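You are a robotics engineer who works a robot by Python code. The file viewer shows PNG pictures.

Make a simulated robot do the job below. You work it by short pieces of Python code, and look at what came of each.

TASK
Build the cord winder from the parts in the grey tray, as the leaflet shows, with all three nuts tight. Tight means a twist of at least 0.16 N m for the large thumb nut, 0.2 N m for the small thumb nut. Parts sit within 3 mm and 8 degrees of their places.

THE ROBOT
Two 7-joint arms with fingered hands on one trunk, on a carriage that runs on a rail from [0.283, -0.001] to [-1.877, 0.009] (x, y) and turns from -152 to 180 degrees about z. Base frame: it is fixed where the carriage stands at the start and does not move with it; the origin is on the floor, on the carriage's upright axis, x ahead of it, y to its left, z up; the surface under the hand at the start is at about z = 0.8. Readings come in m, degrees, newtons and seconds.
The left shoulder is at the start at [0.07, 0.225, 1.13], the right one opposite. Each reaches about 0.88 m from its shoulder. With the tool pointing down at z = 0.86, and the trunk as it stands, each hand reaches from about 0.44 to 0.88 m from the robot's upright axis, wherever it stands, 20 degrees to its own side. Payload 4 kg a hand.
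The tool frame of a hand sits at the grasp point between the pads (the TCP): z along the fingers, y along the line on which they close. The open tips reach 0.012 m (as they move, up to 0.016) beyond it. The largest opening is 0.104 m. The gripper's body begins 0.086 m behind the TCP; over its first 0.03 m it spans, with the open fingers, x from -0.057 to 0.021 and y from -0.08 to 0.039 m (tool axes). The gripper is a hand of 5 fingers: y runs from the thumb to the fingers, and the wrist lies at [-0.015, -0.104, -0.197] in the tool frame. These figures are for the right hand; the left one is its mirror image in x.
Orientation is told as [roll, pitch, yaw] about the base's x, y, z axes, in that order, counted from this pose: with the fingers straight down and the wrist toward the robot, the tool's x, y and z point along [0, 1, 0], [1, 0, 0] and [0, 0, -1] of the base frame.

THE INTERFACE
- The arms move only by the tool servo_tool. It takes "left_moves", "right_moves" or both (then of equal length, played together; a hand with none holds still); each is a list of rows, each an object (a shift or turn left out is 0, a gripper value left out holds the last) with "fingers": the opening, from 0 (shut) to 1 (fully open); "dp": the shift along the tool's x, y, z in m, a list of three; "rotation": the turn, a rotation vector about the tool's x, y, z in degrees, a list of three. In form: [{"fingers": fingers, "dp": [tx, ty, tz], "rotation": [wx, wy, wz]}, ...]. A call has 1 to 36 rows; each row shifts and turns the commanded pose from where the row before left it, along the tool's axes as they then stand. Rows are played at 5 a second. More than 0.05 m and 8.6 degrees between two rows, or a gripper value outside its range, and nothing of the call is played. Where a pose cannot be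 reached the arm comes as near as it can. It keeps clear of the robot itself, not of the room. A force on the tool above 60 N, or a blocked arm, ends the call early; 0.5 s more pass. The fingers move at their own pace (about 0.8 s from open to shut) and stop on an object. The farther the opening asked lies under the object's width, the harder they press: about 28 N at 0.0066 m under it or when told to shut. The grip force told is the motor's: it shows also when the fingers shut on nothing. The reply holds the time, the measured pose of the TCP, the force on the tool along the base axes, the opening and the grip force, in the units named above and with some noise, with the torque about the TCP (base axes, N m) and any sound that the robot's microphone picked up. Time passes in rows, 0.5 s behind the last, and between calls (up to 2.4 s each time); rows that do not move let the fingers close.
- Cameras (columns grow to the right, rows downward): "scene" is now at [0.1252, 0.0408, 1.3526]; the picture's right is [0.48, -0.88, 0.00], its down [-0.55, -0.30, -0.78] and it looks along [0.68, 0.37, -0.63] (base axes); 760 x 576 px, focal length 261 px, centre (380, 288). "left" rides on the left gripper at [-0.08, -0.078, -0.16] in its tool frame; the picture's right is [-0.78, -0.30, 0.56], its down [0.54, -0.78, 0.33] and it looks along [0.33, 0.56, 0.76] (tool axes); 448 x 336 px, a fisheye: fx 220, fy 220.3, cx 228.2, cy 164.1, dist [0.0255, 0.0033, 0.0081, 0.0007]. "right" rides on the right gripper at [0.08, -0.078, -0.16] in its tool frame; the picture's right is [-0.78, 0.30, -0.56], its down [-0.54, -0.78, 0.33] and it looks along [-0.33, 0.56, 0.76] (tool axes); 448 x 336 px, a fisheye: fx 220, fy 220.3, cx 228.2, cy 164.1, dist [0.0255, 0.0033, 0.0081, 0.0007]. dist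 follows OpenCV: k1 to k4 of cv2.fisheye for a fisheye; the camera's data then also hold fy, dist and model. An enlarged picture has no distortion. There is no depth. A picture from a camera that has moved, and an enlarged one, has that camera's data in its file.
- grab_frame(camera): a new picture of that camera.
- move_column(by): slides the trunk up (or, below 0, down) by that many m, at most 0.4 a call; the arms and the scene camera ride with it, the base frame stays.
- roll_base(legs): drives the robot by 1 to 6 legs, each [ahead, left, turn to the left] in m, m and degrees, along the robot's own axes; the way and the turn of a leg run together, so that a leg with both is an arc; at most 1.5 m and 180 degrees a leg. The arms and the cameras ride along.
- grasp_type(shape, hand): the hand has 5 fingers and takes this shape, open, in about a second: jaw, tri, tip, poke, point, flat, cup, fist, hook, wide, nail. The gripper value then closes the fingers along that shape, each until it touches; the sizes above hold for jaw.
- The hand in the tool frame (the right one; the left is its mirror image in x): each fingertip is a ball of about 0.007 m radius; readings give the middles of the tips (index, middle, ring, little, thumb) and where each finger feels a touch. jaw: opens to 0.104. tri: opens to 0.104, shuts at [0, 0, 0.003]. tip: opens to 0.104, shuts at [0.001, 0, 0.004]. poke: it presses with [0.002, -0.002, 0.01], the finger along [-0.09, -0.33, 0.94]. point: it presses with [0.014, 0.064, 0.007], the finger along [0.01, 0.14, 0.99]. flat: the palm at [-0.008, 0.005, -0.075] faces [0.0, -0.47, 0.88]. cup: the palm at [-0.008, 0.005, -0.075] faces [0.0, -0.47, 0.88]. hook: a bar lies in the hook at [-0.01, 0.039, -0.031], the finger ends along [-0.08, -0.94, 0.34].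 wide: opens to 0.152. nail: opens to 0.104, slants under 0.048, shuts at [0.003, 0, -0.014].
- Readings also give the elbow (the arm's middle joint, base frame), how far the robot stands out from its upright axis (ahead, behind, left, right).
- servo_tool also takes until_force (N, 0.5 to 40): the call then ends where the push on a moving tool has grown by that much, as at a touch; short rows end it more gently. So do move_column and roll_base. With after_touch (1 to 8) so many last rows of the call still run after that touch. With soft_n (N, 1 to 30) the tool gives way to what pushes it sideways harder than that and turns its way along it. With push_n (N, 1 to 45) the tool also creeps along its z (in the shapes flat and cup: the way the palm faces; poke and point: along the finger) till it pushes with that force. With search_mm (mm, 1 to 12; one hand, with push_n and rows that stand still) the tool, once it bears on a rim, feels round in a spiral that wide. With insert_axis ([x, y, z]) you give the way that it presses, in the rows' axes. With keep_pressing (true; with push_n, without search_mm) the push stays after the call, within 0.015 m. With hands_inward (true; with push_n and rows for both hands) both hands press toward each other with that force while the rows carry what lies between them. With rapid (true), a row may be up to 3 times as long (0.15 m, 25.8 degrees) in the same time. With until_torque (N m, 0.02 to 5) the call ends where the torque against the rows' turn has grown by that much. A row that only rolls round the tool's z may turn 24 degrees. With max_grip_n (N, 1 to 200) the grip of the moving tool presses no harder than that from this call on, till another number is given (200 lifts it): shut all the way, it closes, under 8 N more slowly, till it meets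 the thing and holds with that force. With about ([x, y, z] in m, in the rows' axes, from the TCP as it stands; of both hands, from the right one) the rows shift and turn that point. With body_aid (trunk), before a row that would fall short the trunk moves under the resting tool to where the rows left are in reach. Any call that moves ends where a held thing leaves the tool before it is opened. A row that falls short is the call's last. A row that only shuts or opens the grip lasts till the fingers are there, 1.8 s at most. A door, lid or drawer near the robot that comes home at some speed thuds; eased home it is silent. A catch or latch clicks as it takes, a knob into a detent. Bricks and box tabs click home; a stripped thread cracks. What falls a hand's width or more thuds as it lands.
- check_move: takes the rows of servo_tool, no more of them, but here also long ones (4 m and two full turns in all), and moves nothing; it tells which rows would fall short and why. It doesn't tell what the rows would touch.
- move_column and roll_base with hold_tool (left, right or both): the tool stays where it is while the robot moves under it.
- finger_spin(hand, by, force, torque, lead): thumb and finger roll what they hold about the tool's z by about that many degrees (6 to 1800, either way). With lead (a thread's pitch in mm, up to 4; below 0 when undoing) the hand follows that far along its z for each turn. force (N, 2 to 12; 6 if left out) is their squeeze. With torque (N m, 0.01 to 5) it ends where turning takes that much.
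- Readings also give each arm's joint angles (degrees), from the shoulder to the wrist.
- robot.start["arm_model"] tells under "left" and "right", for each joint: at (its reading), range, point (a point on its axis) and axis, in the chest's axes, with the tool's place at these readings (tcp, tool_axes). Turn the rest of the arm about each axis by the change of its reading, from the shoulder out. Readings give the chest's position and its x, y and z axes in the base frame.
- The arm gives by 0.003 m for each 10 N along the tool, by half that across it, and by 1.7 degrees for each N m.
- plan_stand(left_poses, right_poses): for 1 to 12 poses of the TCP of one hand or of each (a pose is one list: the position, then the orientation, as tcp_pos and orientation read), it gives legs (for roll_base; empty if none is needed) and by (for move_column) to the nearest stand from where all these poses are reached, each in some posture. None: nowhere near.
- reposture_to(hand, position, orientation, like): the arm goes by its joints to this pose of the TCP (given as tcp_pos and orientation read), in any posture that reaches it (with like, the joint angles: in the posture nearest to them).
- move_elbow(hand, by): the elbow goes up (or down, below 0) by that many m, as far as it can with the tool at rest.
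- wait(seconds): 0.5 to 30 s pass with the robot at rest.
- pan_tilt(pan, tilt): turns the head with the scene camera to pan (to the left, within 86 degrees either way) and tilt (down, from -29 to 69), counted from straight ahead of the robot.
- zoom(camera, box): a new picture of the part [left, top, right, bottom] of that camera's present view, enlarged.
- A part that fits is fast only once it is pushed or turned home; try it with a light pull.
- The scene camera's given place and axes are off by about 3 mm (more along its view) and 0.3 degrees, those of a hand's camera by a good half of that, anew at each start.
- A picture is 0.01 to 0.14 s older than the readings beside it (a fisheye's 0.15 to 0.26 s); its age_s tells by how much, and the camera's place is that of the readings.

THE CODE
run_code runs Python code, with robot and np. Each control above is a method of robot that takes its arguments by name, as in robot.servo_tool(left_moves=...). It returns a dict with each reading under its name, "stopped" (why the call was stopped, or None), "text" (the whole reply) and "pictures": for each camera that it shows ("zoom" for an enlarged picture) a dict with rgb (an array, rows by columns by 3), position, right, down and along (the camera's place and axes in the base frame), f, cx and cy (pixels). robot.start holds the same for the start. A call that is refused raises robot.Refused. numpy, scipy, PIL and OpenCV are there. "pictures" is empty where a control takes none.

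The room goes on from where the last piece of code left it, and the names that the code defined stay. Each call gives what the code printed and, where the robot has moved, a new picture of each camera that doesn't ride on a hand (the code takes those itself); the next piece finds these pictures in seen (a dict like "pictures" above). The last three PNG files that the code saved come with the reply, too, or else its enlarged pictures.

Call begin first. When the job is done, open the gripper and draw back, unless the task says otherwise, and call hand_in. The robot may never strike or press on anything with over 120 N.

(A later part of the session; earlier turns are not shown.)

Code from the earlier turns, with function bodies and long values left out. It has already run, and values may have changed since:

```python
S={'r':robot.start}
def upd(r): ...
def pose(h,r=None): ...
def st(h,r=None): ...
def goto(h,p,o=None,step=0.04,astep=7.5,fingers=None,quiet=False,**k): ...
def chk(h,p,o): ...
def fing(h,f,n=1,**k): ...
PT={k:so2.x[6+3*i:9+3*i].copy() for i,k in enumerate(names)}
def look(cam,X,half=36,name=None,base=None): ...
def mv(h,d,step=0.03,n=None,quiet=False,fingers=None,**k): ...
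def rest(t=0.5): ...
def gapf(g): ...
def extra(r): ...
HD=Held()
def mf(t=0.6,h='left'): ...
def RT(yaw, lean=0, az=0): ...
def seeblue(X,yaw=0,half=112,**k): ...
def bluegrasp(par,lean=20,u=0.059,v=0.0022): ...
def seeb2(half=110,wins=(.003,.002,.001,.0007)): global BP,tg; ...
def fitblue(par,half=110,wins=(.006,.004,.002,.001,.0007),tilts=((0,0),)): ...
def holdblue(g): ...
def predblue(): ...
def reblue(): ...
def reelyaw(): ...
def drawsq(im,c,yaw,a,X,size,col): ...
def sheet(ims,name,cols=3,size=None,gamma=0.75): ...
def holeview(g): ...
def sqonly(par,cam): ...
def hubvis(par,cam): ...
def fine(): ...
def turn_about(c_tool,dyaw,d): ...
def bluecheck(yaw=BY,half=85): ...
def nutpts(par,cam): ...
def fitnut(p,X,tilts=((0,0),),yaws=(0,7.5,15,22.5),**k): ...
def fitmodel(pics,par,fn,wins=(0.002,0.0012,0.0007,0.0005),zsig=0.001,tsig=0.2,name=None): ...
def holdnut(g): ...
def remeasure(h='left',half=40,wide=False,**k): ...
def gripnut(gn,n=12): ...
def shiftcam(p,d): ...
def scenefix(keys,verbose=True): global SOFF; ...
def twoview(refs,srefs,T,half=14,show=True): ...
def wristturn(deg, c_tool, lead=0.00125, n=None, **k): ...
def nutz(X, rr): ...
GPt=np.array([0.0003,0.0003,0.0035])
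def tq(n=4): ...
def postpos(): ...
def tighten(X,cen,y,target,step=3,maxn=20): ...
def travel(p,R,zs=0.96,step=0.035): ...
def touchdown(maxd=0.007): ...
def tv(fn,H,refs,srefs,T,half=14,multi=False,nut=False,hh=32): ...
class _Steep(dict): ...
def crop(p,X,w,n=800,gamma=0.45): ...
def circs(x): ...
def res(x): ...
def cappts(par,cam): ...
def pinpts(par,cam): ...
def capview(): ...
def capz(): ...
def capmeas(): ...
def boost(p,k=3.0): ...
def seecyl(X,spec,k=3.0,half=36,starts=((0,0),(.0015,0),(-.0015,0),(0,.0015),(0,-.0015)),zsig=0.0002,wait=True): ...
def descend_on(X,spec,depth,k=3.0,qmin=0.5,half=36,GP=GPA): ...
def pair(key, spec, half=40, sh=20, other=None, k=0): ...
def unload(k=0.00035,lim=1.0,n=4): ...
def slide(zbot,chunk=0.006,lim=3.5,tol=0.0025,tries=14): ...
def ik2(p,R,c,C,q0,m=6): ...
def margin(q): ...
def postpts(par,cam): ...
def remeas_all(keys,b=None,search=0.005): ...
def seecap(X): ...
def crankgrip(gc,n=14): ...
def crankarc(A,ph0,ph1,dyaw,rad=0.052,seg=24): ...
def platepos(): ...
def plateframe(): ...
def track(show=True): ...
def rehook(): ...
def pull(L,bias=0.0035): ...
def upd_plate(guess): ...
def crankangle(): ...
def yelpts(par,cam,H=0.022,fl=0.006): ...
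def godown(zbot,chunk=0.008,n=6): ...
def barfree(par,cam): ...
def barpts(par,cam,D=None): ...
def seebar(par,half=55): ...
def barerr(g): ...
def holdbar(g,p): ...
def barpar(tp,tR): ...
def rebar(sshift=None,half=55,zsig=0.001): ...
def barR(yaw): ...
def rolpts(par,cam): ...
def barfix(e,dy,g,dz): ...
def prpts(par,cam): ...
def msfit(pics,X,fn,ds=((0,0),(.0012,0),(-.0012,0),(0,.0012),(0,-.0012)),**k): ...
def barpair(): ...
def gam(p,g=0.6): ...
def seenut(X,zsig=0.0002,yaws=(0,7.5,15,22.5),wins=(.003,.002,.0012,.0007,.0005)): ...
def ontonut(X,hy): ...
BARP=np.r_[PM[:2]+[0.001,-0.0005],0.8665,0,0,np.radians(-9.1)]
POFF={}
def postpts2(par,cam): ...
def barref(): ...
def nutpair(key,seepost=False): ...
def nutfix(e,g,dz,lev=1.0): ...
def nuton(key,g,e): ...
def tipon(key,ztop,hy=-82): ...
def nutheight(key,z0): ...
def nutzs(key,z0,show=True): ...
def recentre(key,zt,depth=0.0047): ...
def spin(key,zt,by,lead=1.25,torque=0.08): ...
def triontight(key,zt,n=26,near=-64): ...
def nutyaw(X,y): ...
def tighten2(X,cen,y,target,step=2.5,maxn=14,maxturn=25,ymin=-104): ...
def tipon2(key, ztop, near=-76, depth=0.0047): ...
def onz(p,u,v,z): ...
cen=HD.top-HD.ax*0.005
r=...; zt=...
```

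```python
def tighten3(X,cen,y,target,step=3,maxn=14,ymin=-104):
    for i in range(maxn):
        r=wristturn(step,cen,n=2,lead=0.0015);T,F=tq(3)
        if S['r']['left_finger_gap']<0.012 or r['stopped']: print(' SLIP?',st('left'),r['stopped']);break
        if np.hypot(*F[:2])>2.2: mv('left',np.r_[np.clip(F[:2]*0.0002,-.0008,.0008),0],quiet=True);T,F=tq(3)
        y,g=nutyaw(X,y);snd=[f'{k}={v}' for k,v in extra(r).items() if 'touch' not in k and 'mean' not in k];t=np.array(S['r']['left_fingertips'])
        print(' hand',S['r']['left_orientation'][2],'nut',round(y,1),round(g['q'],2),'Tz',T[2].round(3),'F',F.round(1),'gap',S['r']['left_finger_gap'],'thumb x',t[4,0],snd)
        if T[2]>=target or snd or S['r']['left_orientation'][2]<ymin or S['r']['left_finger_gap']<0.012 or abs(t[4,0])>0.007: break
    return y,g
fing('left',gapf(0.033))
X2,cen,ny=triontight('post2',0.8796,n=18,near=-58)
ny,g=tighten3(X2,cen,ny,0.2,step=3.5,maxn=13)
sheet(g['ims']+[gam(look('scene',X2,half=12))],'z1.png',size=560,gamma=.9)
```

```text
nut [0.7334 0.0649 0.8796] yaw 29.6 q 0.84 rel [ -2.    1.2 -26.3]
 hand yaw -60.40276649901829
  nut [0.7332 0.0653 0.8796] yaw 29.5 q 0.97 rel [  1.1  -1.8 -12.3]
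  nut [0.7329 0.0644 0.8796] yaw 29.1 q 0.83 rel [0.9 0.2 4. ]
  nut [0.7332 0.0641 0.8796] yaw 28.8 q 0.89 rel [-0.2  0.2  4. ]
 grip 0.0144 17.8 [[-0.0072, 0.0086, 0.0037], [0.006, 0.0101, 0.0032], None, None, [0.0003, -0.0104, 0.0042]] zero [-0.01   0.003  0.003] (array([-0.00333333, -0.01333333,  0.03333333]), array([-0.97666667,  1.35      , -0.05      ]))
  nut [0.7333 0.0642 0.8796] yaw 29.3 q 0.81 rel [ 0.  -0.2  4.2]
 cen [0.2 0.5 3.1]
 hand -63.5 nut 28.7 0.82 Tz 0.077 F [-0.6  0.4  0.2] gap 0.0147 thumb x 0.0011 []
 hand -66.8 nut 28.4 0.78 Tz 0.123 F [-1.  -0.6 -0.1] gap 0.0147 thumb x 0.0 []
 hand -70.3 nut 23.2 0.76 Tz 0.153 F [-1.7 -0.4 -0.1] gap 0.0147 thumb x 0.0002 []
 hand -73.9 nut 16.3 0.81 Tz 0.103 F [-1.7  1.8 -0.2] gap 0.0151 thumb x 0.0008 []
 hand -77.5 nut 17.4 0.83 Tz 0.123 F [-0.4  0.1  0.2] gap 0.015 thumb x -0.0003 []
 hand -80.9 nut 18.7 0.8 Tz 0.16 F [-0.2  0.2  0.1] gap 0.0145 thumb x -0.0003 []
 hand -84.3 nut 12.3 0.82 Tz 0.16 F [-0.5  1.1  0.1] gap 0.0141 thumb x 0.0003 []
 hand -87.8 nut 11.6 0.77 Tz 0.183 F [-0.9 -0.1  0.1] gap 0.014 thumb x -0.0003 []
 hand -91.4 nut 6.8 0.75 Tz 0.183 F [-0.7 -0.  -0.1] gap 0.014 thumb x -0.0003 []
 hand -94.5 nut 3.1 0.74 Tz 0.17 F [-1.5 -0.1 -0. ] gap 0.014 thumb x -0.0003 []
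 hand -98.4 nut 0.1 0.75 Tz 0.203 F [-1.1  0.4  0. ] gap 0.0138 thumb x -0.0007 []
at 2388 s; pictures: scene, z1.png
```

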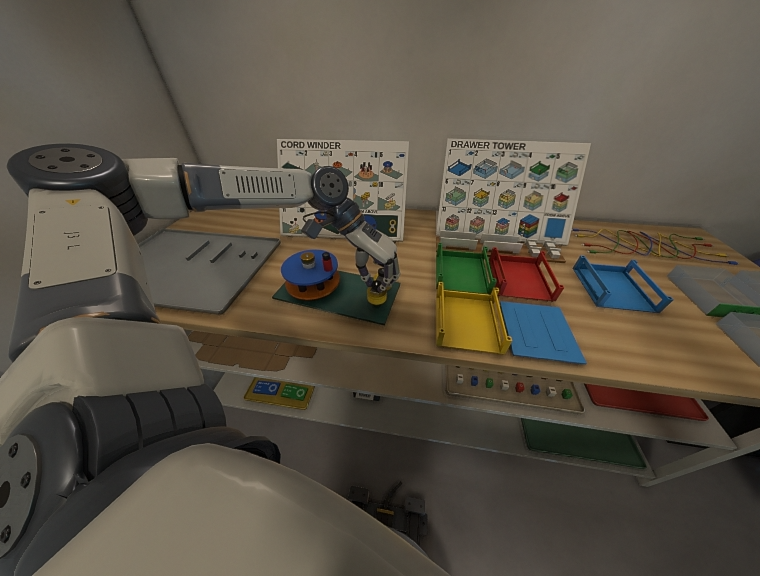

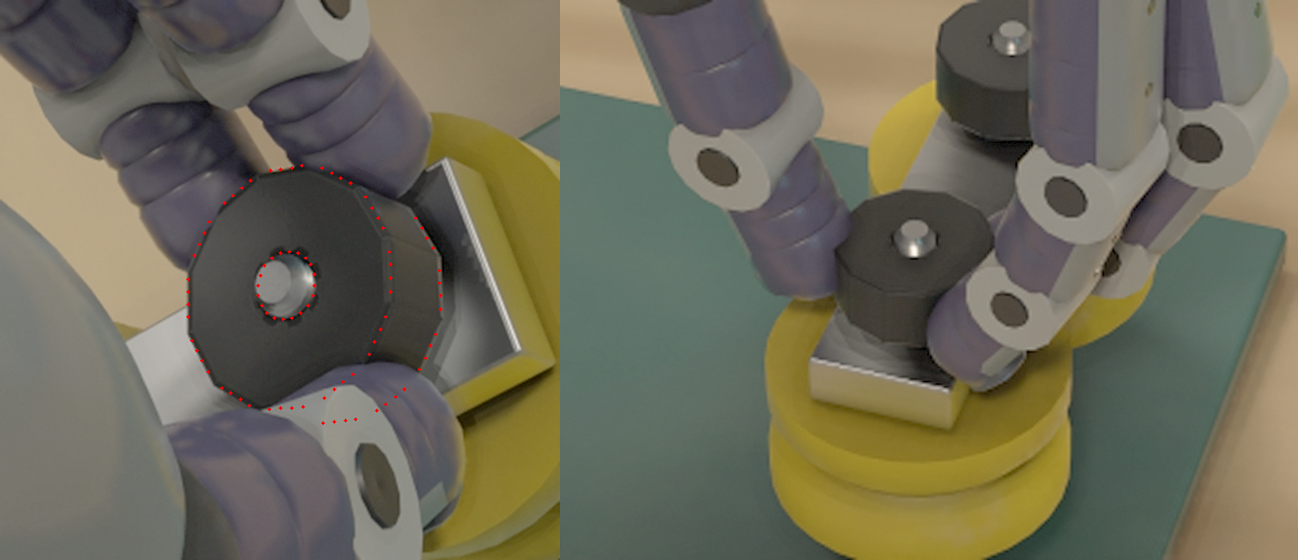

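```python
wristturn(-7,cen,n=2,lead=0);fing('left',gapf(0.033));rest()
X2,cen,ny=triontight('post2',0.8795,n=18,near=-58)
ny,g=tighten3(X2,cen,ny,0.275,step=3,maxn=15)
sheet(g['ims']+[gam(look('scene',X2,half=12))],'z1.png',size=560,gamma=.9)
```

```text
nut [0.7327 0.0649 0.8795] yaw 3.0 q 0.85 rel [ -0.5   1.7 -23.9]
 hand yaw -57.00316155035751
  nut [0.7335 0.0643 0.8795] yaw 2.5 q 0.81 rel [ -0.8  -1.2 -13.6]
  nut [0.7334 0.065  0.8795] yaw 2.9 q 0.82 rel [-0.3  0.3  3.4]
 grip 0.0138 18.5 [[-0.0068, 0.0091, 0.0045], [0.0063, 0.0093, 0.0039], None, None, [-0.0006, -0.0126, 0.0031]] zero [ 0.005 -0.008  0.002] (array([ 0.        ,  0.        , -0.02333333]), array([-0.35,  1.94,  0.02]))
  nut [0.7335 0.0649 0.8795] yaw 3.1 q 0.78 rel [-0.4  0.1  3.5]
 cen [-0.   0.   3.8]
 hand -59.8 nut 2.8 0.82 Tz 0.007 F [0.9 1.1 0.1] gap 0.0144 thumb x -0.001 []
 hand -62.8 nut 3.5 0.82 Tz 0.017 F [0.3 1.1 0.1] gap 0.0153 thumb x -0.0003 []
 hand -65.8 nut 2.4 0.84 Tz 0.063 F [0.5 0.4 0. ] gap 0.0148 thumb x -0.0001 []
 hand -68.7 nut 2.3 0.83 Tz 0.09 F [0.3 0.1 0.1] gap 0.014 thumb x 0.0016 []
 hand -71.4 nut 1.4 0.82 Tz 0.14 F [1.3 0.1 0.2] gap 0.014 thumb x 0.0016 []
 hand -74.6 nut 1.5 0.82 Tz 0.15 F [1.4 0.4 0.5] gap 0.0141 thumb x 0.0002 []
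 hand -77.7 nut 1.1 0.82 Tz 0.15 F [ 0.6 -0.3  0.4] gap 0.0135 thumb x 0.0001 []
 hand -80.6 nut -0.2 0.73 Tz 0.17 F [-0.3 -0.6 -0. ] gap 0.0133 thumb x 0.0 []
 hand -83.6 nut 0.2 0.77 Tz 0.183 F [ 0.1 -0.1  0.1] gap 0.0126 thumb x 0.0 []
 hand -86.6 nut -0.6 0.82 Tz 0.167 F [-0.8 -0.1  0.2] gap 0.0132 thumb x 0.001 []
 hand -89.5 nut -2.2 0.84 Tz 0.197 F [-0.7  0.2 -0.1] gap 0.0132 thumb x 0.001 []
 hand -92.6 nut -3.5 0.77 Tz 0.21 F [-0.8  0.5  0.2] gap 0.0136 thumb x 0.0009 []
 hand -95.6 nut -7.2 0.74 Tz 0.207 F [-0.9  1.5 -0.1] gap 0.0138 thumb x 0.0004 []
 hand -98.5 nut -6.5 0.74 Tz 0.203 F [-0.4  0.7  0. ] gap 0.0137 thumb x -0.0001 []
 hand -101.6 nut -7.8 0.73 Tz 0.193 F [0.1 0.2 0.2] gap 0.0138 thumb x 0.011 []
at 2446 s; pictures: scene, z1.png
```

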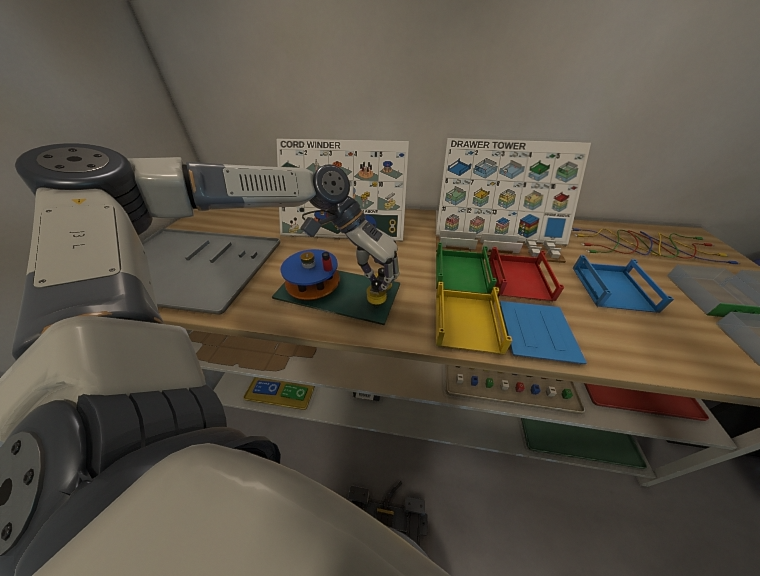

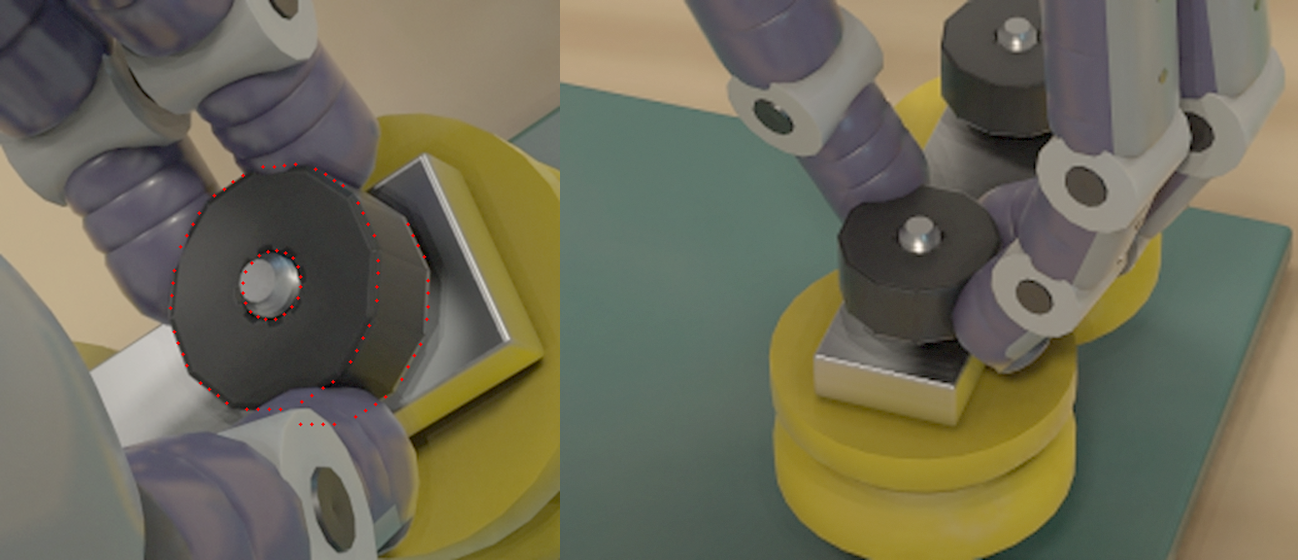

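```python
fing('left',gapf(0.036));print(mf(),S['r'].get('left_touch'))
r=mv('left',[0,0,0.02],step=0.004,until_force=3,quiet=True);assert not r['stopped']
mv('left',[0,0,0.025],step=0.012,quiet=True)
X2,gn=tipon2('post2',0.8795,near=-66,depth=0.0055);ny=np.degrees(gn['par'][5])
r=fing('left',0,max_grip_n=25);r=rest(1.2);print(' grip',r['left_finger_gap'],r['left_finger_force'],r.get('left_touch'),r['left_fingertips'][0],r['left_fingertips'][4],tq(3))
gn=seenut(X2,yaws=(ny,));tp,tR=gn['p']['tool'];cen=tR.T@(gn['C']-[0,0,0.005]-tp);print(' cen',(cen*1000).round(1))
sheet(gn['ims']+[gam(look('scene',X2,half=12))],'z1.png',size=560,gamma=.9)
```

```text
[ 0.05 -0.6   0.1 ] None
 tips [0.     0.0225 0.0044] [ 0.0002 -0.0251  0.0022]
  nut [0.733  0.0645 0.8795] yaw -8.4 q 0.85 rel [  0.2   0.5 -26.1]
 hy -68.42063569460005
  nut [0.7335 0.0649 0.8795] yaw -8.0 q 0.9 rel [ -1.3   1.3 -11.7]
  nut [0.7331 0.0635 0.8795] yaw -7.3 q 0.83 rel [-0.3  2.4  5.3]
  centre err [ 0.4  1.  -0.4]
  nut [0.7335 0.0639 0.8795] yaw -7.9 q 0.83 rel [-1.5  1.2  5.6]
  centre err [-0.7 -0.2 -0.1]
  nut [0.733  0.0648 0.8795] yaw -7.8 q 0.77 rel [-0.6  1.4  5.6]
  centre err [ 0.2  0.  -0.1]
 grip 0.0159 25.0 [[0.0004, 0.0085, 0.0023], None, None, None, [-0.0012, -0.0138, 0.0054]] [-0.0007, 0.0119, 0.0033] [-0.0032, -0.0171, 0.002] (array([ 0.04333333,  0.03333333, -0.07666667]), array([-6.38666667, -3.44666667,  0.21333333]))
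  nut [0.7336 0.0643 0.8795] yaw -5.3 q 0.75 rel [2.7 2.8 6.2]
 cen [ 3.8 -1.3  2.3]
at 2468 s; pictures: scene, z1.png
```

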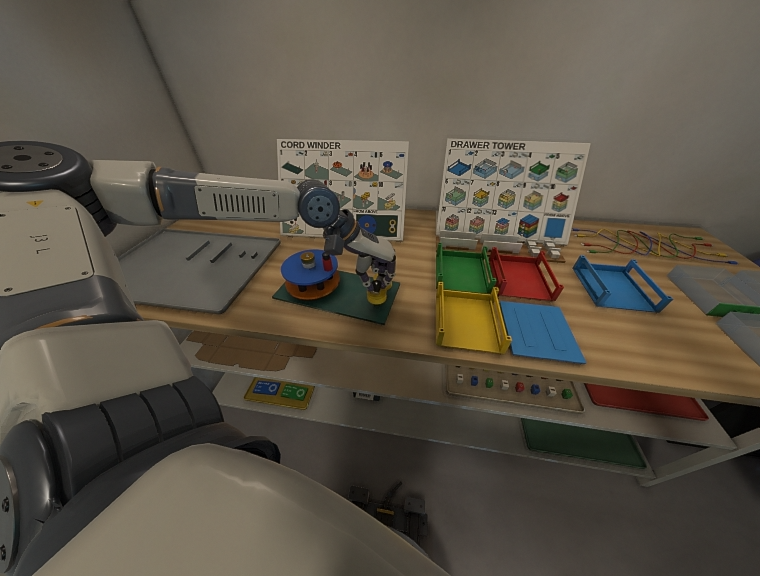

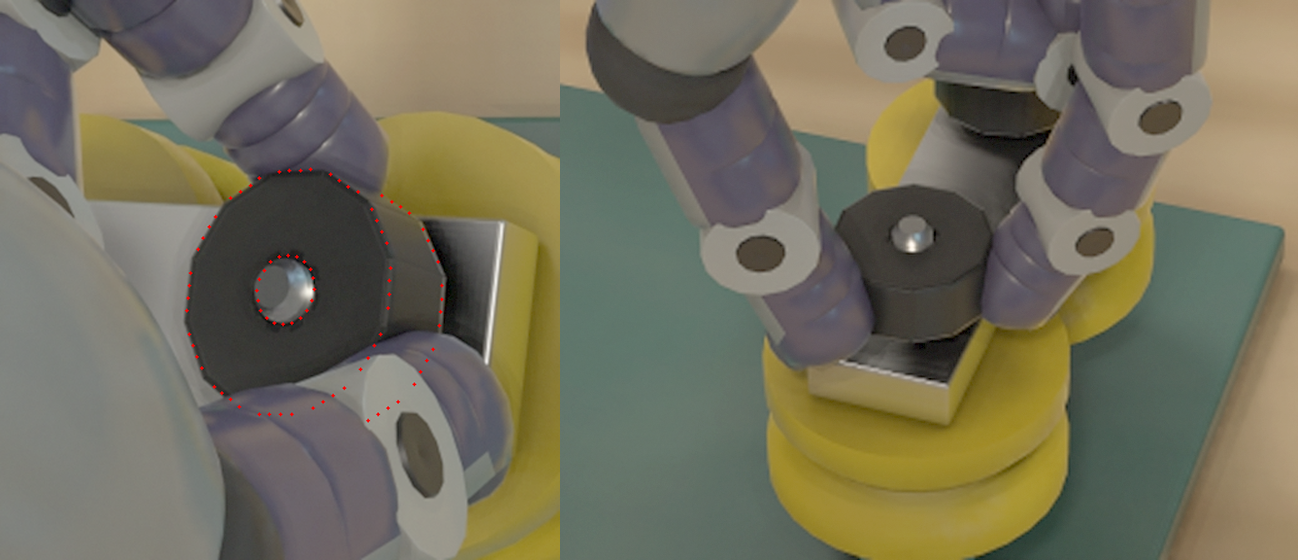

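```python
fing('left',gapf(0.036));print(mf(),S['r'].get('left_touch'))
def triplace(key,zt,near=-64,depth=0.0045,bias=0.0):
    r=mv('left',[0,0,0.02],step=0.004,until_force=3,quiet=True);assert not r['stopped']
    mv('left',[0,0,0.025],step=0.012,quiet=True)
    if S['r']['left_shape']!='tri': upd(robot.grasp_type(shape='tri',hand='left'));rest(1.0)
    fing('left',gapf(0.032));X=np.r_[(BARP[:3]+POFF[key])[:2],zt]
    goto('left',X+[0,0,0.025]-RT(near)@GPt,RT(near),step=0.012,quiet=True)
    gn=seenut(X);ny=np.degrees(gn['par'][5]);hy=ny+30*np.round((near-ny)/30);X=np.r_[gn['C'][:2],zt];print(' hand yaw',hy)
    goto('left',X+[0,0,0.012]-RT(hy)@GPt,RT(hy),step=0.006,quiet=True)
    gn=seenut(X,yaws=(ny,));e=gn['e'];assert np.hypot(*e[:2])<0.004
    b=RT(hy)[:,0]*bias
    r=mv('left',e+b-[0,0,depth],step=0.002,until_force=3,quiet=True);assert not r['stopped']
    for i in range(4):
        gn=seenut(X,yaws=(ny,));e=gn['e']+b-[0,0,depth]
        if np.hypot(*e[:2])<0.0006 and abs(e[2])<0.001: break
        mv('left',e*[.8,.8,0.7],step=0.001,until_force=3,quiet=True)
    tp,tR=gn['p']['tool'];cen=tR.T@(gn['C']-[0,0,depth]-tp)
    return X,cen,np.degrees(gn['par'][5])
def stroke(X,cen,ny,deg,n=19,lim=0.28,per=3.5):
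    fing('left',0,max_grip_n=n);r=rest(0.6);print(' grip',r['left_finger_gap'],r['left_finger_force'],r['left_mean force'],r['left_ft_torque'])
    r=wristturn(deg,cen,n=int(np.ceil(deg/per)),lead=0.0015,until_torque=lim);print(' ',st('left'),r['left_fingertips'][4],{k:v for k,v in extra(r).items() if 'mean' not in k})
    if r['left_finger_gap']>0.011:
        r=rest(0.5);print('  hold',r['left_ft_torque'],r['left_mean force'],r['left_finger_gap'])
        fing('left',gapf(0.034));print('  open',mf(),S['r'].get('left_touch'))
    y,g=nutyaw(X,ny-8);gn=seenut(X);print(' nut',round(ny,1),'->',round(y,1))
    sheet(gn['ims']+[gam(look('scene',X,half=12))],'z1.png',size=560,gamma=.9);return np.degrees(gn['par'][5])
X2,cen,ny=triplace('post2',0.8795,near=-66);print(cen)
ny=stroke(X2,cen,ny,28)
```

```text
[ 0.15 -0.12  0.21] None
  nut [0.7325 0.0647 0.8795] yaw -6.9 q 0.89 rel [  0.1   0.2 -24.4]
 hand yaw -66.87761612320521
  nut [0.7328 0.0653 0.8795] yaw -6.7 q 0.92 rel [ -0.2   1.1 -12.4]
  nut [0.7332 0.0645 0.8796] yaw -7.7 q 0.77 rel [0.9 0.  4.3]
  nut [0.7341 0.0647 0.8796] yaw -7.7 q 0.77 rel [ 0.1 -0.2  3.7]
[0.0003084  0.00052274 0.00427477]
 grip 0.0214 19.2 [-1.92, -0.43, -0.04] [-0.1, -0.04, -0.12]
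  left t=2489.2 p=[0.7331, 0.0653, 0.8785] o=[-0.2, -0.3, -94.3] F=[-1.3, 4.1, 0.0] T=[0.0, 0.02, 0.17] gap=0.0187 ff=19.1 stop=None [-0.003, -0.0147, 0.0015] {'left_touch': [[-0.0059, 0.0105, 0.0036], [0.0056, 0.0097, 0.0013], None, None, [-0.0024, -0.01, 0.0016]]}
  hold [0.01, 0.02, 0.18] [-1.64, 4.22, -0.09] 0.0187
  open [ 0.15 -0.17 -0.09] None
  nut [0.7327 0.0648 0.8795] yaw 22.4 q 0.81 rel [-0.9 -0.2  5. ]
 nut -7.7 -> -7.4
at 2493 s; pictures: scene, z1.png
```

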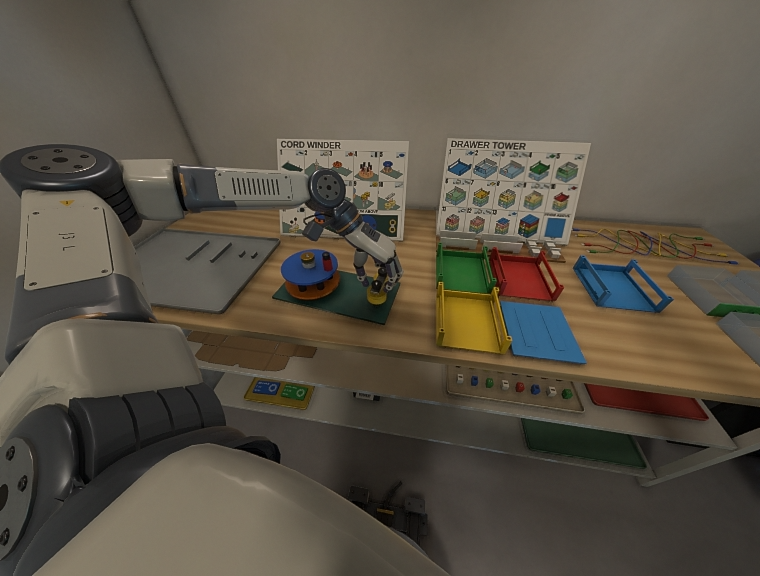

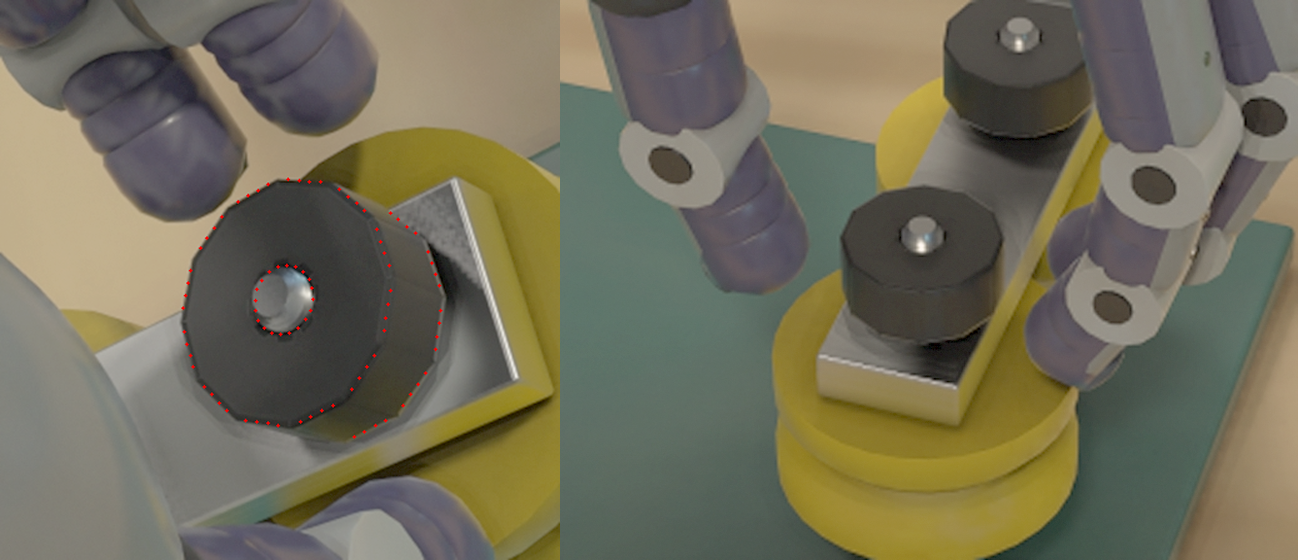

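```python
def stroke2(X,cen,ny,n=19,lim=0.27,first=14,step=5,ymin=-116,maxturn=24):
    fing('left',0,max_grip_n=n);r=rest(1.0);print(' grip',r['left_finger_gap'],r['left_finger_force'],r['left_mean force'],r['left_ft_torque'],r['left_fingertips'][4]);y=ny;Ts=[]
    for i in range(14):
        d=first if i==0 else step
        r=wristturn(d,cen,n=int(np.ceil(d/3.5)),lead=0.0015);t=np.array(r['left_fingertips']);F=np.array(r['left_ft_force']);Ts.append(r['left_ft_torque'][2])
        y,g=nutyaw(X,y);snd=[f'{k}={v}' for k,v in extra(r).items() if 'touch' not in k and 'mean' not in k]
        print('  hand',r['left_orientation'][2],'nut',round(y,1),'Tz',Ts[-1],'F',F,'gap',r['left_finger_gap'],'thumb',t[4],snd,r['stopped'])
        if r['left_finger_gap']<0.011 or r['stopped'] or snd or abs(t[4,0])>0.006 or np.mean(Ts[-2:])>=lim or r['left_orientation'][2]<ymin or ny-y>maxturn or np.hypot(*F[:2])>7: break
    if r['left_finger_gap']>0.011:
        r=rest(0.5);print('  hold',r['left_ft_torque'],r['left_mean force'],r['left_finger_gap'])
        fing('left',gapf(0.034));print('  open',mf(),S['r'].get('left_touch'))
    gn=seenut(X,yaws=(y,y-4));print(' nut',round(ny,1),'->',np.degrees(gn['par'][5]).round(1))
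    sheet(gn['ims']+[gam(look('scene',X,half=12))],'z1.png',size=560,gamma=.9);return np.degrees(gn['par'][5])
X2,cen,ny=triplace('post2',0.8795,near=-66,depth=0.0045,bias=0.0005)
ny=stroke2(X2,cen,ny,n=20)
```

```text
nut [0.7329 0.0649 0.8795] yaw -7.1 q 0.89 rel [ -0.3   0.6 -25.1]
 hand yaw -67.14313690307323
  nut [0.733  0.0643 0.8795] yaw -7.0 q 0.91 rel [  0.3   0.1 -11.6]
  nut [0.7335 0.0647 0.8795] yaw -7.0 q 0.89 rel [-1.2 -0.1  5.6]
  nut [0.7329 0.0644 0.8795] yaw -6.9 q 0.88 rel [-1.2 -0.1  4.5]
  nut [0.7328 0.0646 0.8795] yaw -6.7 q 0.83 rel [ 0.3 -0.1  3.9]
  nut [0.7327 0.065  0.8795] yaw -6.9 q 0.84 rel [ 0.1 -0.1  5.1]
 grip 0.0182 20.3 [-3.35, -1.77, 0.21] [-0.11, 0.01, -0.08] [-0.0003, -0.0164, 0.0032]
  hand -81.1 nut -6.1 Tz -0.02 F [-7.4  1.5  0. ] gap 0.0172 thumb [-0.002  -0.0153  0.0041] [] None
  hold [-0.02, 0.05, -0.02] [-7.19, 1.07, -0.11] 0.0171
  open [0.23 0.4  0.18] None
  nut [0.7313 0.0645 0.8795] yaw -6.3 q 0.86 rel [ 4.7 -1.3  6.1]
 nut -6.9 -> -6.3
at 2513 s; pictures: scene, z1.png
```

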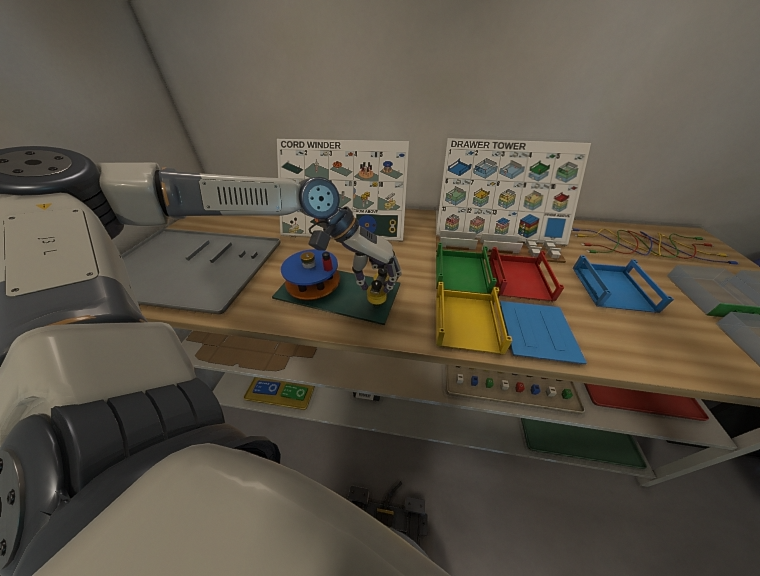

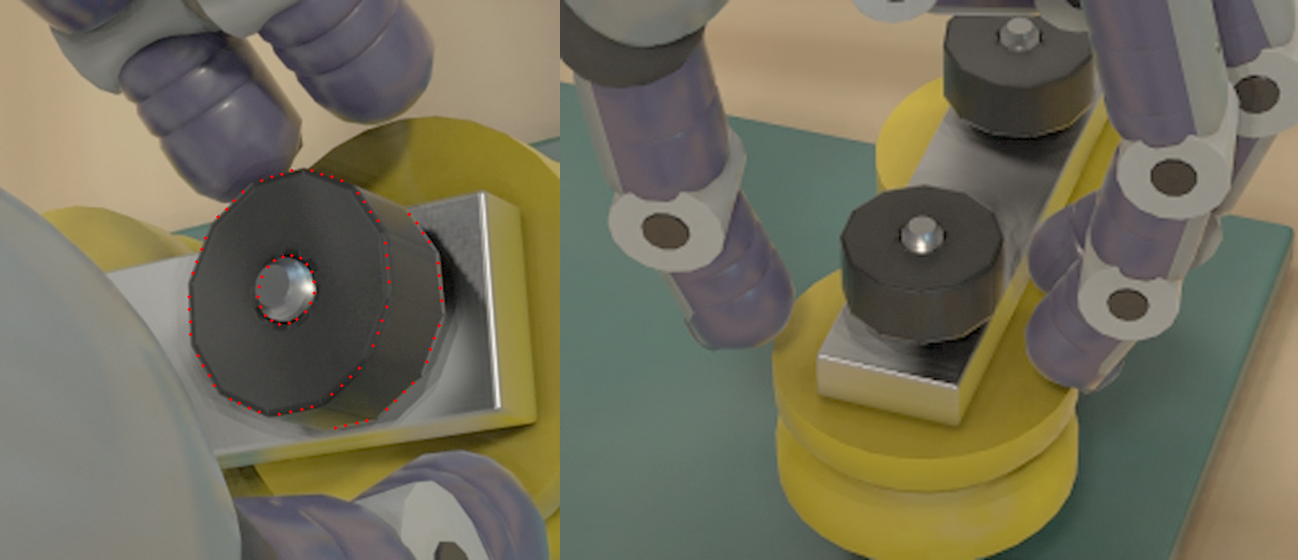

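```python
X2,cen,ny=triplace('post2',0.8795,near=-66,depth=0.0034,bias=0.0003)
fing('left',0,max_grip_n=18);r=rest(1.2);print(' grip',r['left_finger_gap'],r['left_finger_force'],r['left_mean force'],r['left_ft_torque'],r['left_fingertips'],r.get('left_touch'))
gn=seenut(X2,yaws=(ny,));sheet(gn['ims']+[gam(look('scene',X2,half=12))],'z1.png',size=560,gamma=.9);print(tq(3),S['r']['left_finger_gap'])
```

```text
nut [0.734  0.0645 0.8795] yaw 22.6 q 0.89 rel [ -0.4  -0.8 -26.2]
 hand yaw -67.35436608179282
  nut [0.7337 0.0648 0.8795] yaw 23.4 q 0.88 rel [ -0.3  -0.9 -12.9]
  nut [0.7338 0.0647 0.8796] yaw 22.6 q 0.73 rel [ 0.2 -0.   2.7]
 grip 0.0121 13.0 [-0.05, 1.31, 1.01] [-0.01, -0.01, -0.01] [[-0.009, 0.0115, 0.0046], [0.0083, 0.0131, 0.0043], [0.0247, -0.0055, -0.0665], [0.0379, -0.005, -0.071], [0.0003, -0.0178, 0.003]] [[-0.0079, 0.0078, 0.0045], [0.0066, 0.0075, 0.0044], None, None, [0.0002, -0.0131, 0.0032]]
  nut [0.7338 0.0647 0.8795] yaw 23.5 q 0.72 rel [0.1 0.1 2.8]
(array([0.00666667, 0.00666667, 0.01666667]), array([0.33666667, 1.02666667, 1.13666667])) 0.0113
at 2527 s; pictures: scene, z1.png
```

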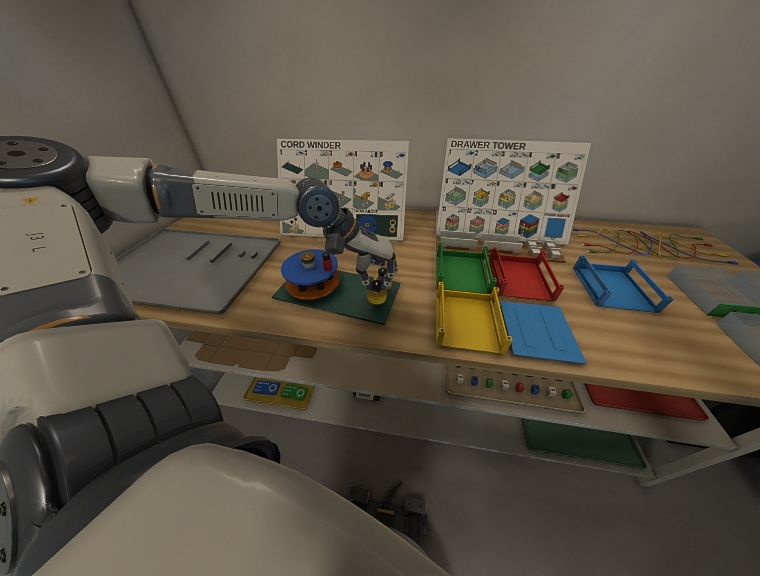

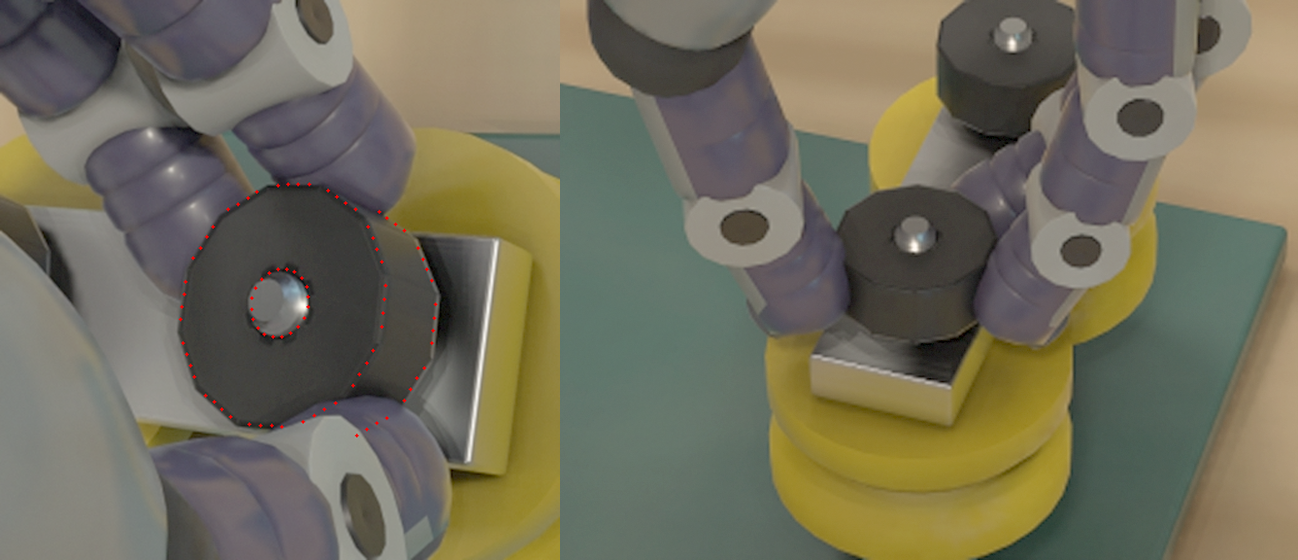

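```python
def regrip(X,ny,depth,n,bias=0.0003):
    fing('left',gapf(0.032));rest();b=pose('left')[1][:,0]*bias
    for i in range(5):
        gn=seenut(X,yaws=(ny,));e=gn['e']+b-[0,0,depth]
        if np.hypot(*e[:2])<0.0006 and abs(e[2])<0.0005: break
        mv('left',e*[.8,.8,0.7],step=0.001,until_force=3,quiet=True)
    tp,tR=gn['p']['tool'];cen=tR.T@(gn['C']-[0,0,depth]-tp)
    fing('left',0,max_grip_n=n);r=rest(1.2);print(' grip',r['left_finger_gap'],r['left_finger_force'],r['left_mean force'],r['left_ft_torque'],r['left_fingertips'][4],r.get('left_touch'))
    ok=r['left_finger_force']>n-2 and np.hypot(*r['left_mean force'][:2])<2.6 and r['left_ft_torque'][2]>-0.05 and r['left_finger_gap']<0.0165
    return ok,cen
def turnq(X,cen,ny,lim=0.27,first=8,step=4,ymin=-116,maxturn=24,n2=None):
    y=ny;Ts=[]
    for i in range(16):
        d=first if i==0 else step
        r=wristturn(d,cen,n=int(np.ceil(d/3.5)),lead=0.0015);t=np.array(r['left_fingertips']);F=np.array(r['left_ft_force']);Ts.append(r['left_ft_torque'][2])
        y,g=nutyaw(X,y);snd=[f'{k}={v}' for k,v in extra(r).items() if 'touch' not in k and 'mean' not in k]
        print('  hand',r['left_orientation'][2],'nut',round(y,1),'Tz',Ts[-1],'F',F,'gap',r['left_finger_gap'],r['left_finger_force'],'thumb',t[4],snd,r['stopped'])
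        if r['left_finger_gap']<0.011 or r['stopped'] or snd or abs(t[4,0])>0.006 or np.mean(Ts[-2:])>=lim or r['left_orientation'][2]<ymin or ny-y>maxturn or np.hypot(*F[:2])>7: break
        if n2 and Ts[-1]>0.14: fing('left',0,max_grip_n=n2);n2=None
    if r['left_finger_gap']>0.009:
        r=rest(0.5);print('  hold',r['left_ft_torque'],r['left_mean force'],r['left_finger_gap'])
        fing('left',gapf(0.034));print('  open',mf(),S['r'].get('left_touch'))
    gn=seenut(X,yaws=(y,y-4));print(' nut',round(ny,1),'->',np.degrees(gn['par'][5]).round(1))
    sheet(gn['ims']+[gam(look('scene',X,half=12))],'z1.png',size=560,gamma=.9);return np.degrees(gn['par'][5])
ny=-7.0
for k in range(3):
    ok,cen=regrip(X2,ny,0.0040,18)
    if ok: break
if ok: ny=turnq(X2,cen,ny,n2=22)
else: fing('left',gapf(0.034))
```

```text
nut [0.7325 0.065  0.8795] yaw -7.1 q 0.84 rel [-0.7  0.8  4.2]
  nut [0.7325 0.065  0.8795] yaw -6.7 q 0.84 rel [-0.6  0.8  4.1]
  nut [0.7328 0.0649 0.8795] yaw -7.5 q 0.89 rel [-0.2  0.4  5.2]
  nut [0.7327 0.0645 0.8796] yaw -7.7 q 0.82 rel [ 0.7 -0.1  2.7]
  nut [0.7334 0.0647 0.8795] yaw -6.9 q 0.8 rel [-0.5 -1.2  3.1]
 grip 0.0151 13.1 [0.46, 0.65, 0.42] [0.0, 0.0, -0.07] [0.0014, -0.0173, 0.0028] [[-0.0064, 0.0088, 0.0041], [0.0067, 0.0078, 0.0042], None, None, [-0.001, -0.0118, 0.0032]]
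  nut [0.7329 0.0652 0.8795] yaw -6.6 q 0.86 rel [-2.2 -0.1  5.8]
  nut [0.7342 0.0645 0.8796] yaw -7.6 q 0.81 rel [-0.2 -0.3  4.4]
 grip 0.0194 18.0 [-2.37, -0.72, -0.01] [-0.07, 0.0, -0.1] [0.0007, -0.0161, 0.0032] [[-0.0071, 0.009, 0.0042], [0.0123, 0.0204, 0.012], None, None, [0.0006, -0.0121, 0.0029]]
  nut [0.733  0.0645 0.8795] yaw -6.4 q 0.82 rel [0.1 0.  4.4]
 grip 0.0184 18.0 [-2.4, -1.56, 0.1] [-0.09, -0.02, -0.04] [0.0005, -0.0173, 0.0024] [[-0.0069, 0.0076, 0.004], [0.0126, 0.0189, 0.0121], None, None, [0.0008, -0.0122, 0.003]]
at 2549 s; pictures: scene, 5278_zoom.png, 5282_zoom.png, 5289_zoom.png
```

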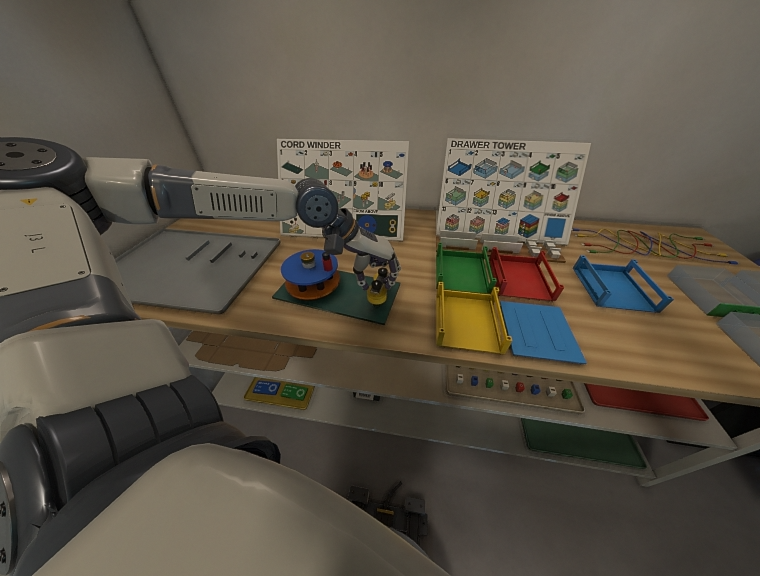

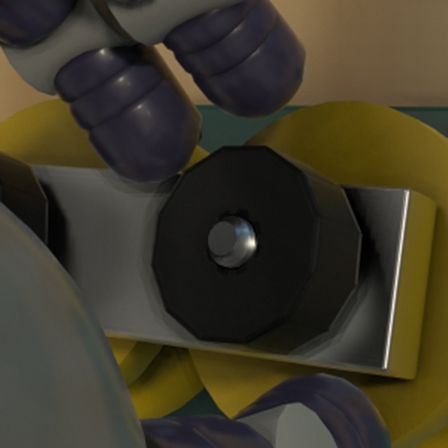

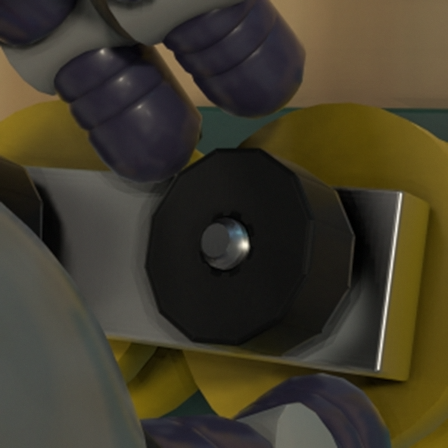

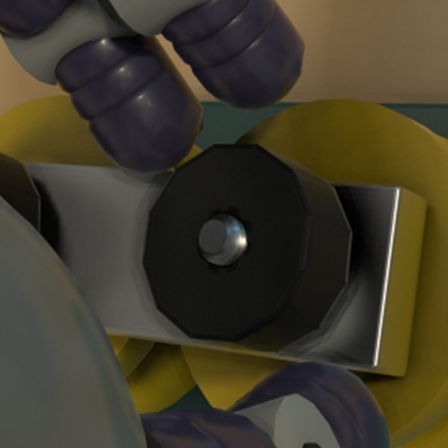

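```python
X2,cen,ny=triplace('post2',0.8795,near=-97,depth=0.0045,bias=0.0003);print(S['r']['left_joint angles'],S['r']['left_elbow'])
for y in (-120,-135,-145): print(y,chk('left',pose('left')[0],[0,0,y])['text'][:200])
```

```text
nut [0.733  0.0649 0.8795] yaw -7.8 q 0.76 rel [ -2.7   1.8 -25.2]
 hand yaw -97.84607645216902
  nut [0.7324 0.0649 0.8795] yaw -7.0 q 0.76 rel [  0.7  -0.7 -10.7]
  nut [0.7327 0.0642 0.8795] yaw -6.6 q 0.86 rel [-1.   0.8  4.6]
  nut [0.7321 0.0642 0.8795] yaw -7.1 q 0.76 rel [-0.4 -0.6  3.7]
  nut [0.7332 0.0631 0.8795] yaw -6.9 q 0.74 rel [-0.3 -0.8  4.4]
  nut [0.7329 0.0647 0.8795] yaw -6.4 q 0.8 rel [-0.7  0.4  4.9]
[-49.5, 113.4, 42.6, 103.6, 133.7, -53.8, -57.4] [0.5609, 0.4071, 1.1408]
-120 every row is in reach
left fingertips at the last pose, as now bent (base frame): [[0.713, 0.048, 0.874], [0.728, 0.04, 0.874], [0.758, 0.057, 0.933], [0.769, 0.052, 0.94], [0.745, 0.085, 0.875]]
-135 every row is in reach
left fingertips at the last pose, as now bent (base frame): [[0.71, 0.054, 0.874], [0.722, 0.042, 0.874], [0.755, 0.051, 0.933], [0.764, 0.043, 0.94], [0.75, 0.081, 0.875]]
-145 every row is in reach
left fingertips at the last pose, as now bent (base frame): [[0.708, 0.058, 0.874], [0.718, 0.044, 0.874], [0.753, 0.047, 0.933], [0.76, 0.038, 0.94], [0.752, 0.078, 0.875]]
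at 2562 s; pictures: scene, 5312_zoom.png, 5316_zoom.png, 5320_zoom.png
```

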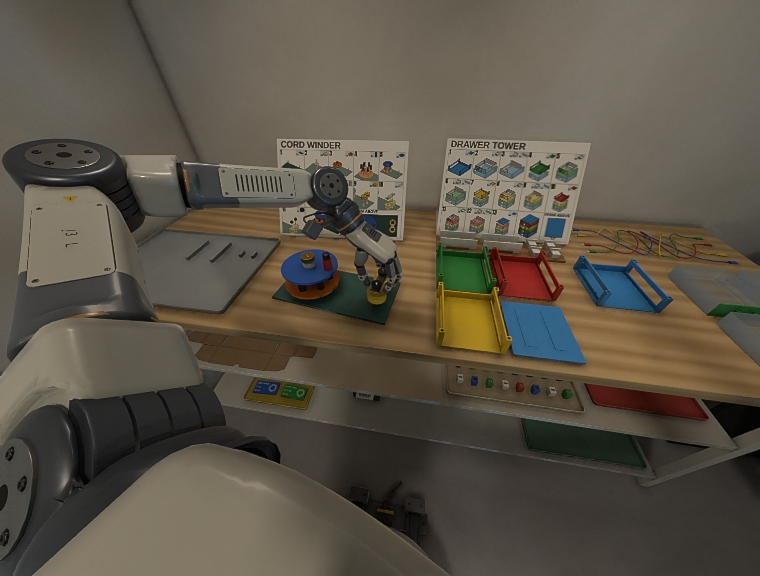

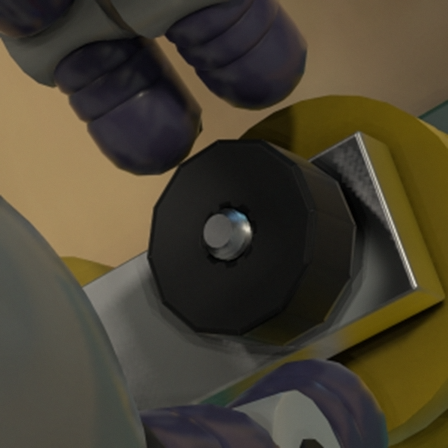

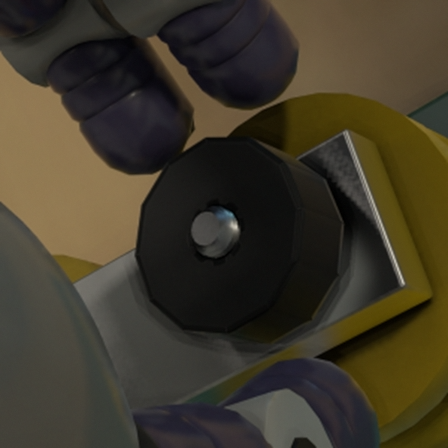

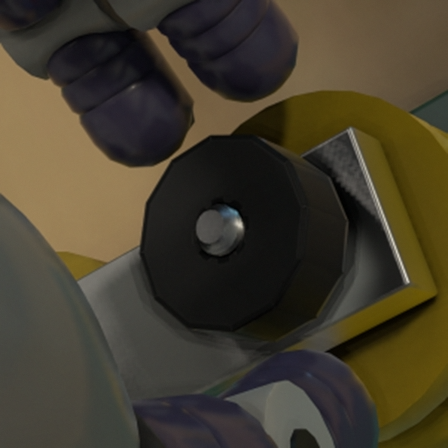

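```python
ny=-7.0
for k in range(3):
    ok,cen=regrip(X2,ny,0.0045,20,bias=0.0)
    if ok: break
if ok: ny=turnq(X2,cen,ny,ymin=-138,n2=23)
else: fing('left',gapf(0.034))
```

```text
nut [0.733  0.0647 0.8795] yaw -7.1 q 0.82 rel [-0.6  0.4  4.9]
  nut [0.7327 0.064  0.8795] yaw -6.9 q 0.78 rel [0.7 0.2 4.3]
  nut [0.7323 0.0639 0.8795] yaw -6.9 q 0.74 rel [-0.3 -0.1  4. ]
 grip 0.0133 19.9 [0.29, -0.67, -0.02] [-0.03, 0.02, 0.02] [-0.0006, -0.0148, 0.0025] [[-0.0062, 0.0099, 0.0033], [0.0058, 0.0101, 0.0045], None, None, [0.0, -0.0108, 0.003]]
  hand -105.4 nut -10.0 Tz 0.11 F [ 1.8 -0.9  0.3] gap 0.0122 19.6 thumb [-0.0023 -0.0167  0.0025] [] None
  hand -109.3 nut -7.5 Tz 0.13 F [0.4 0.7 0.1] gap 0.0123 19.8 thumb [-0.0027 -0.0167  0.003 ] [] None
  hand -113.5 nut -9.5 Tz 0.23 F [0.6 2.  0.1] gap 0.0122 19.7 thumb [-0.0031 -0.0171  0.0031] [] None
  hand -116.9 nut -8.5 Tz 0.28 F [ 1.   1.  -0.7] gap 0.0125 23.1 thumb [-0.0032 -0.0162  0.0033] [] None
  hand -121.1 nut -11.0 Tz 0.33 F [-0.4  0.5  0. ] gap 0.0129 23.0 thumb [-0.0032 -0.017   0.0022] [] None
  hold [-0.11, 0.14, 0.24] [-0.22, 1.21, 0.3] 0.0128
  open [-0.13 -0.28 -0.05] None
  nut [0.733  0.0638 0.8795] yaw -9.5 q 0.83 rel [-0.4  0.8  4.8]
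 nut -7.0 -> -9.5
at 2576 s; pictures: scene, z1.png
```

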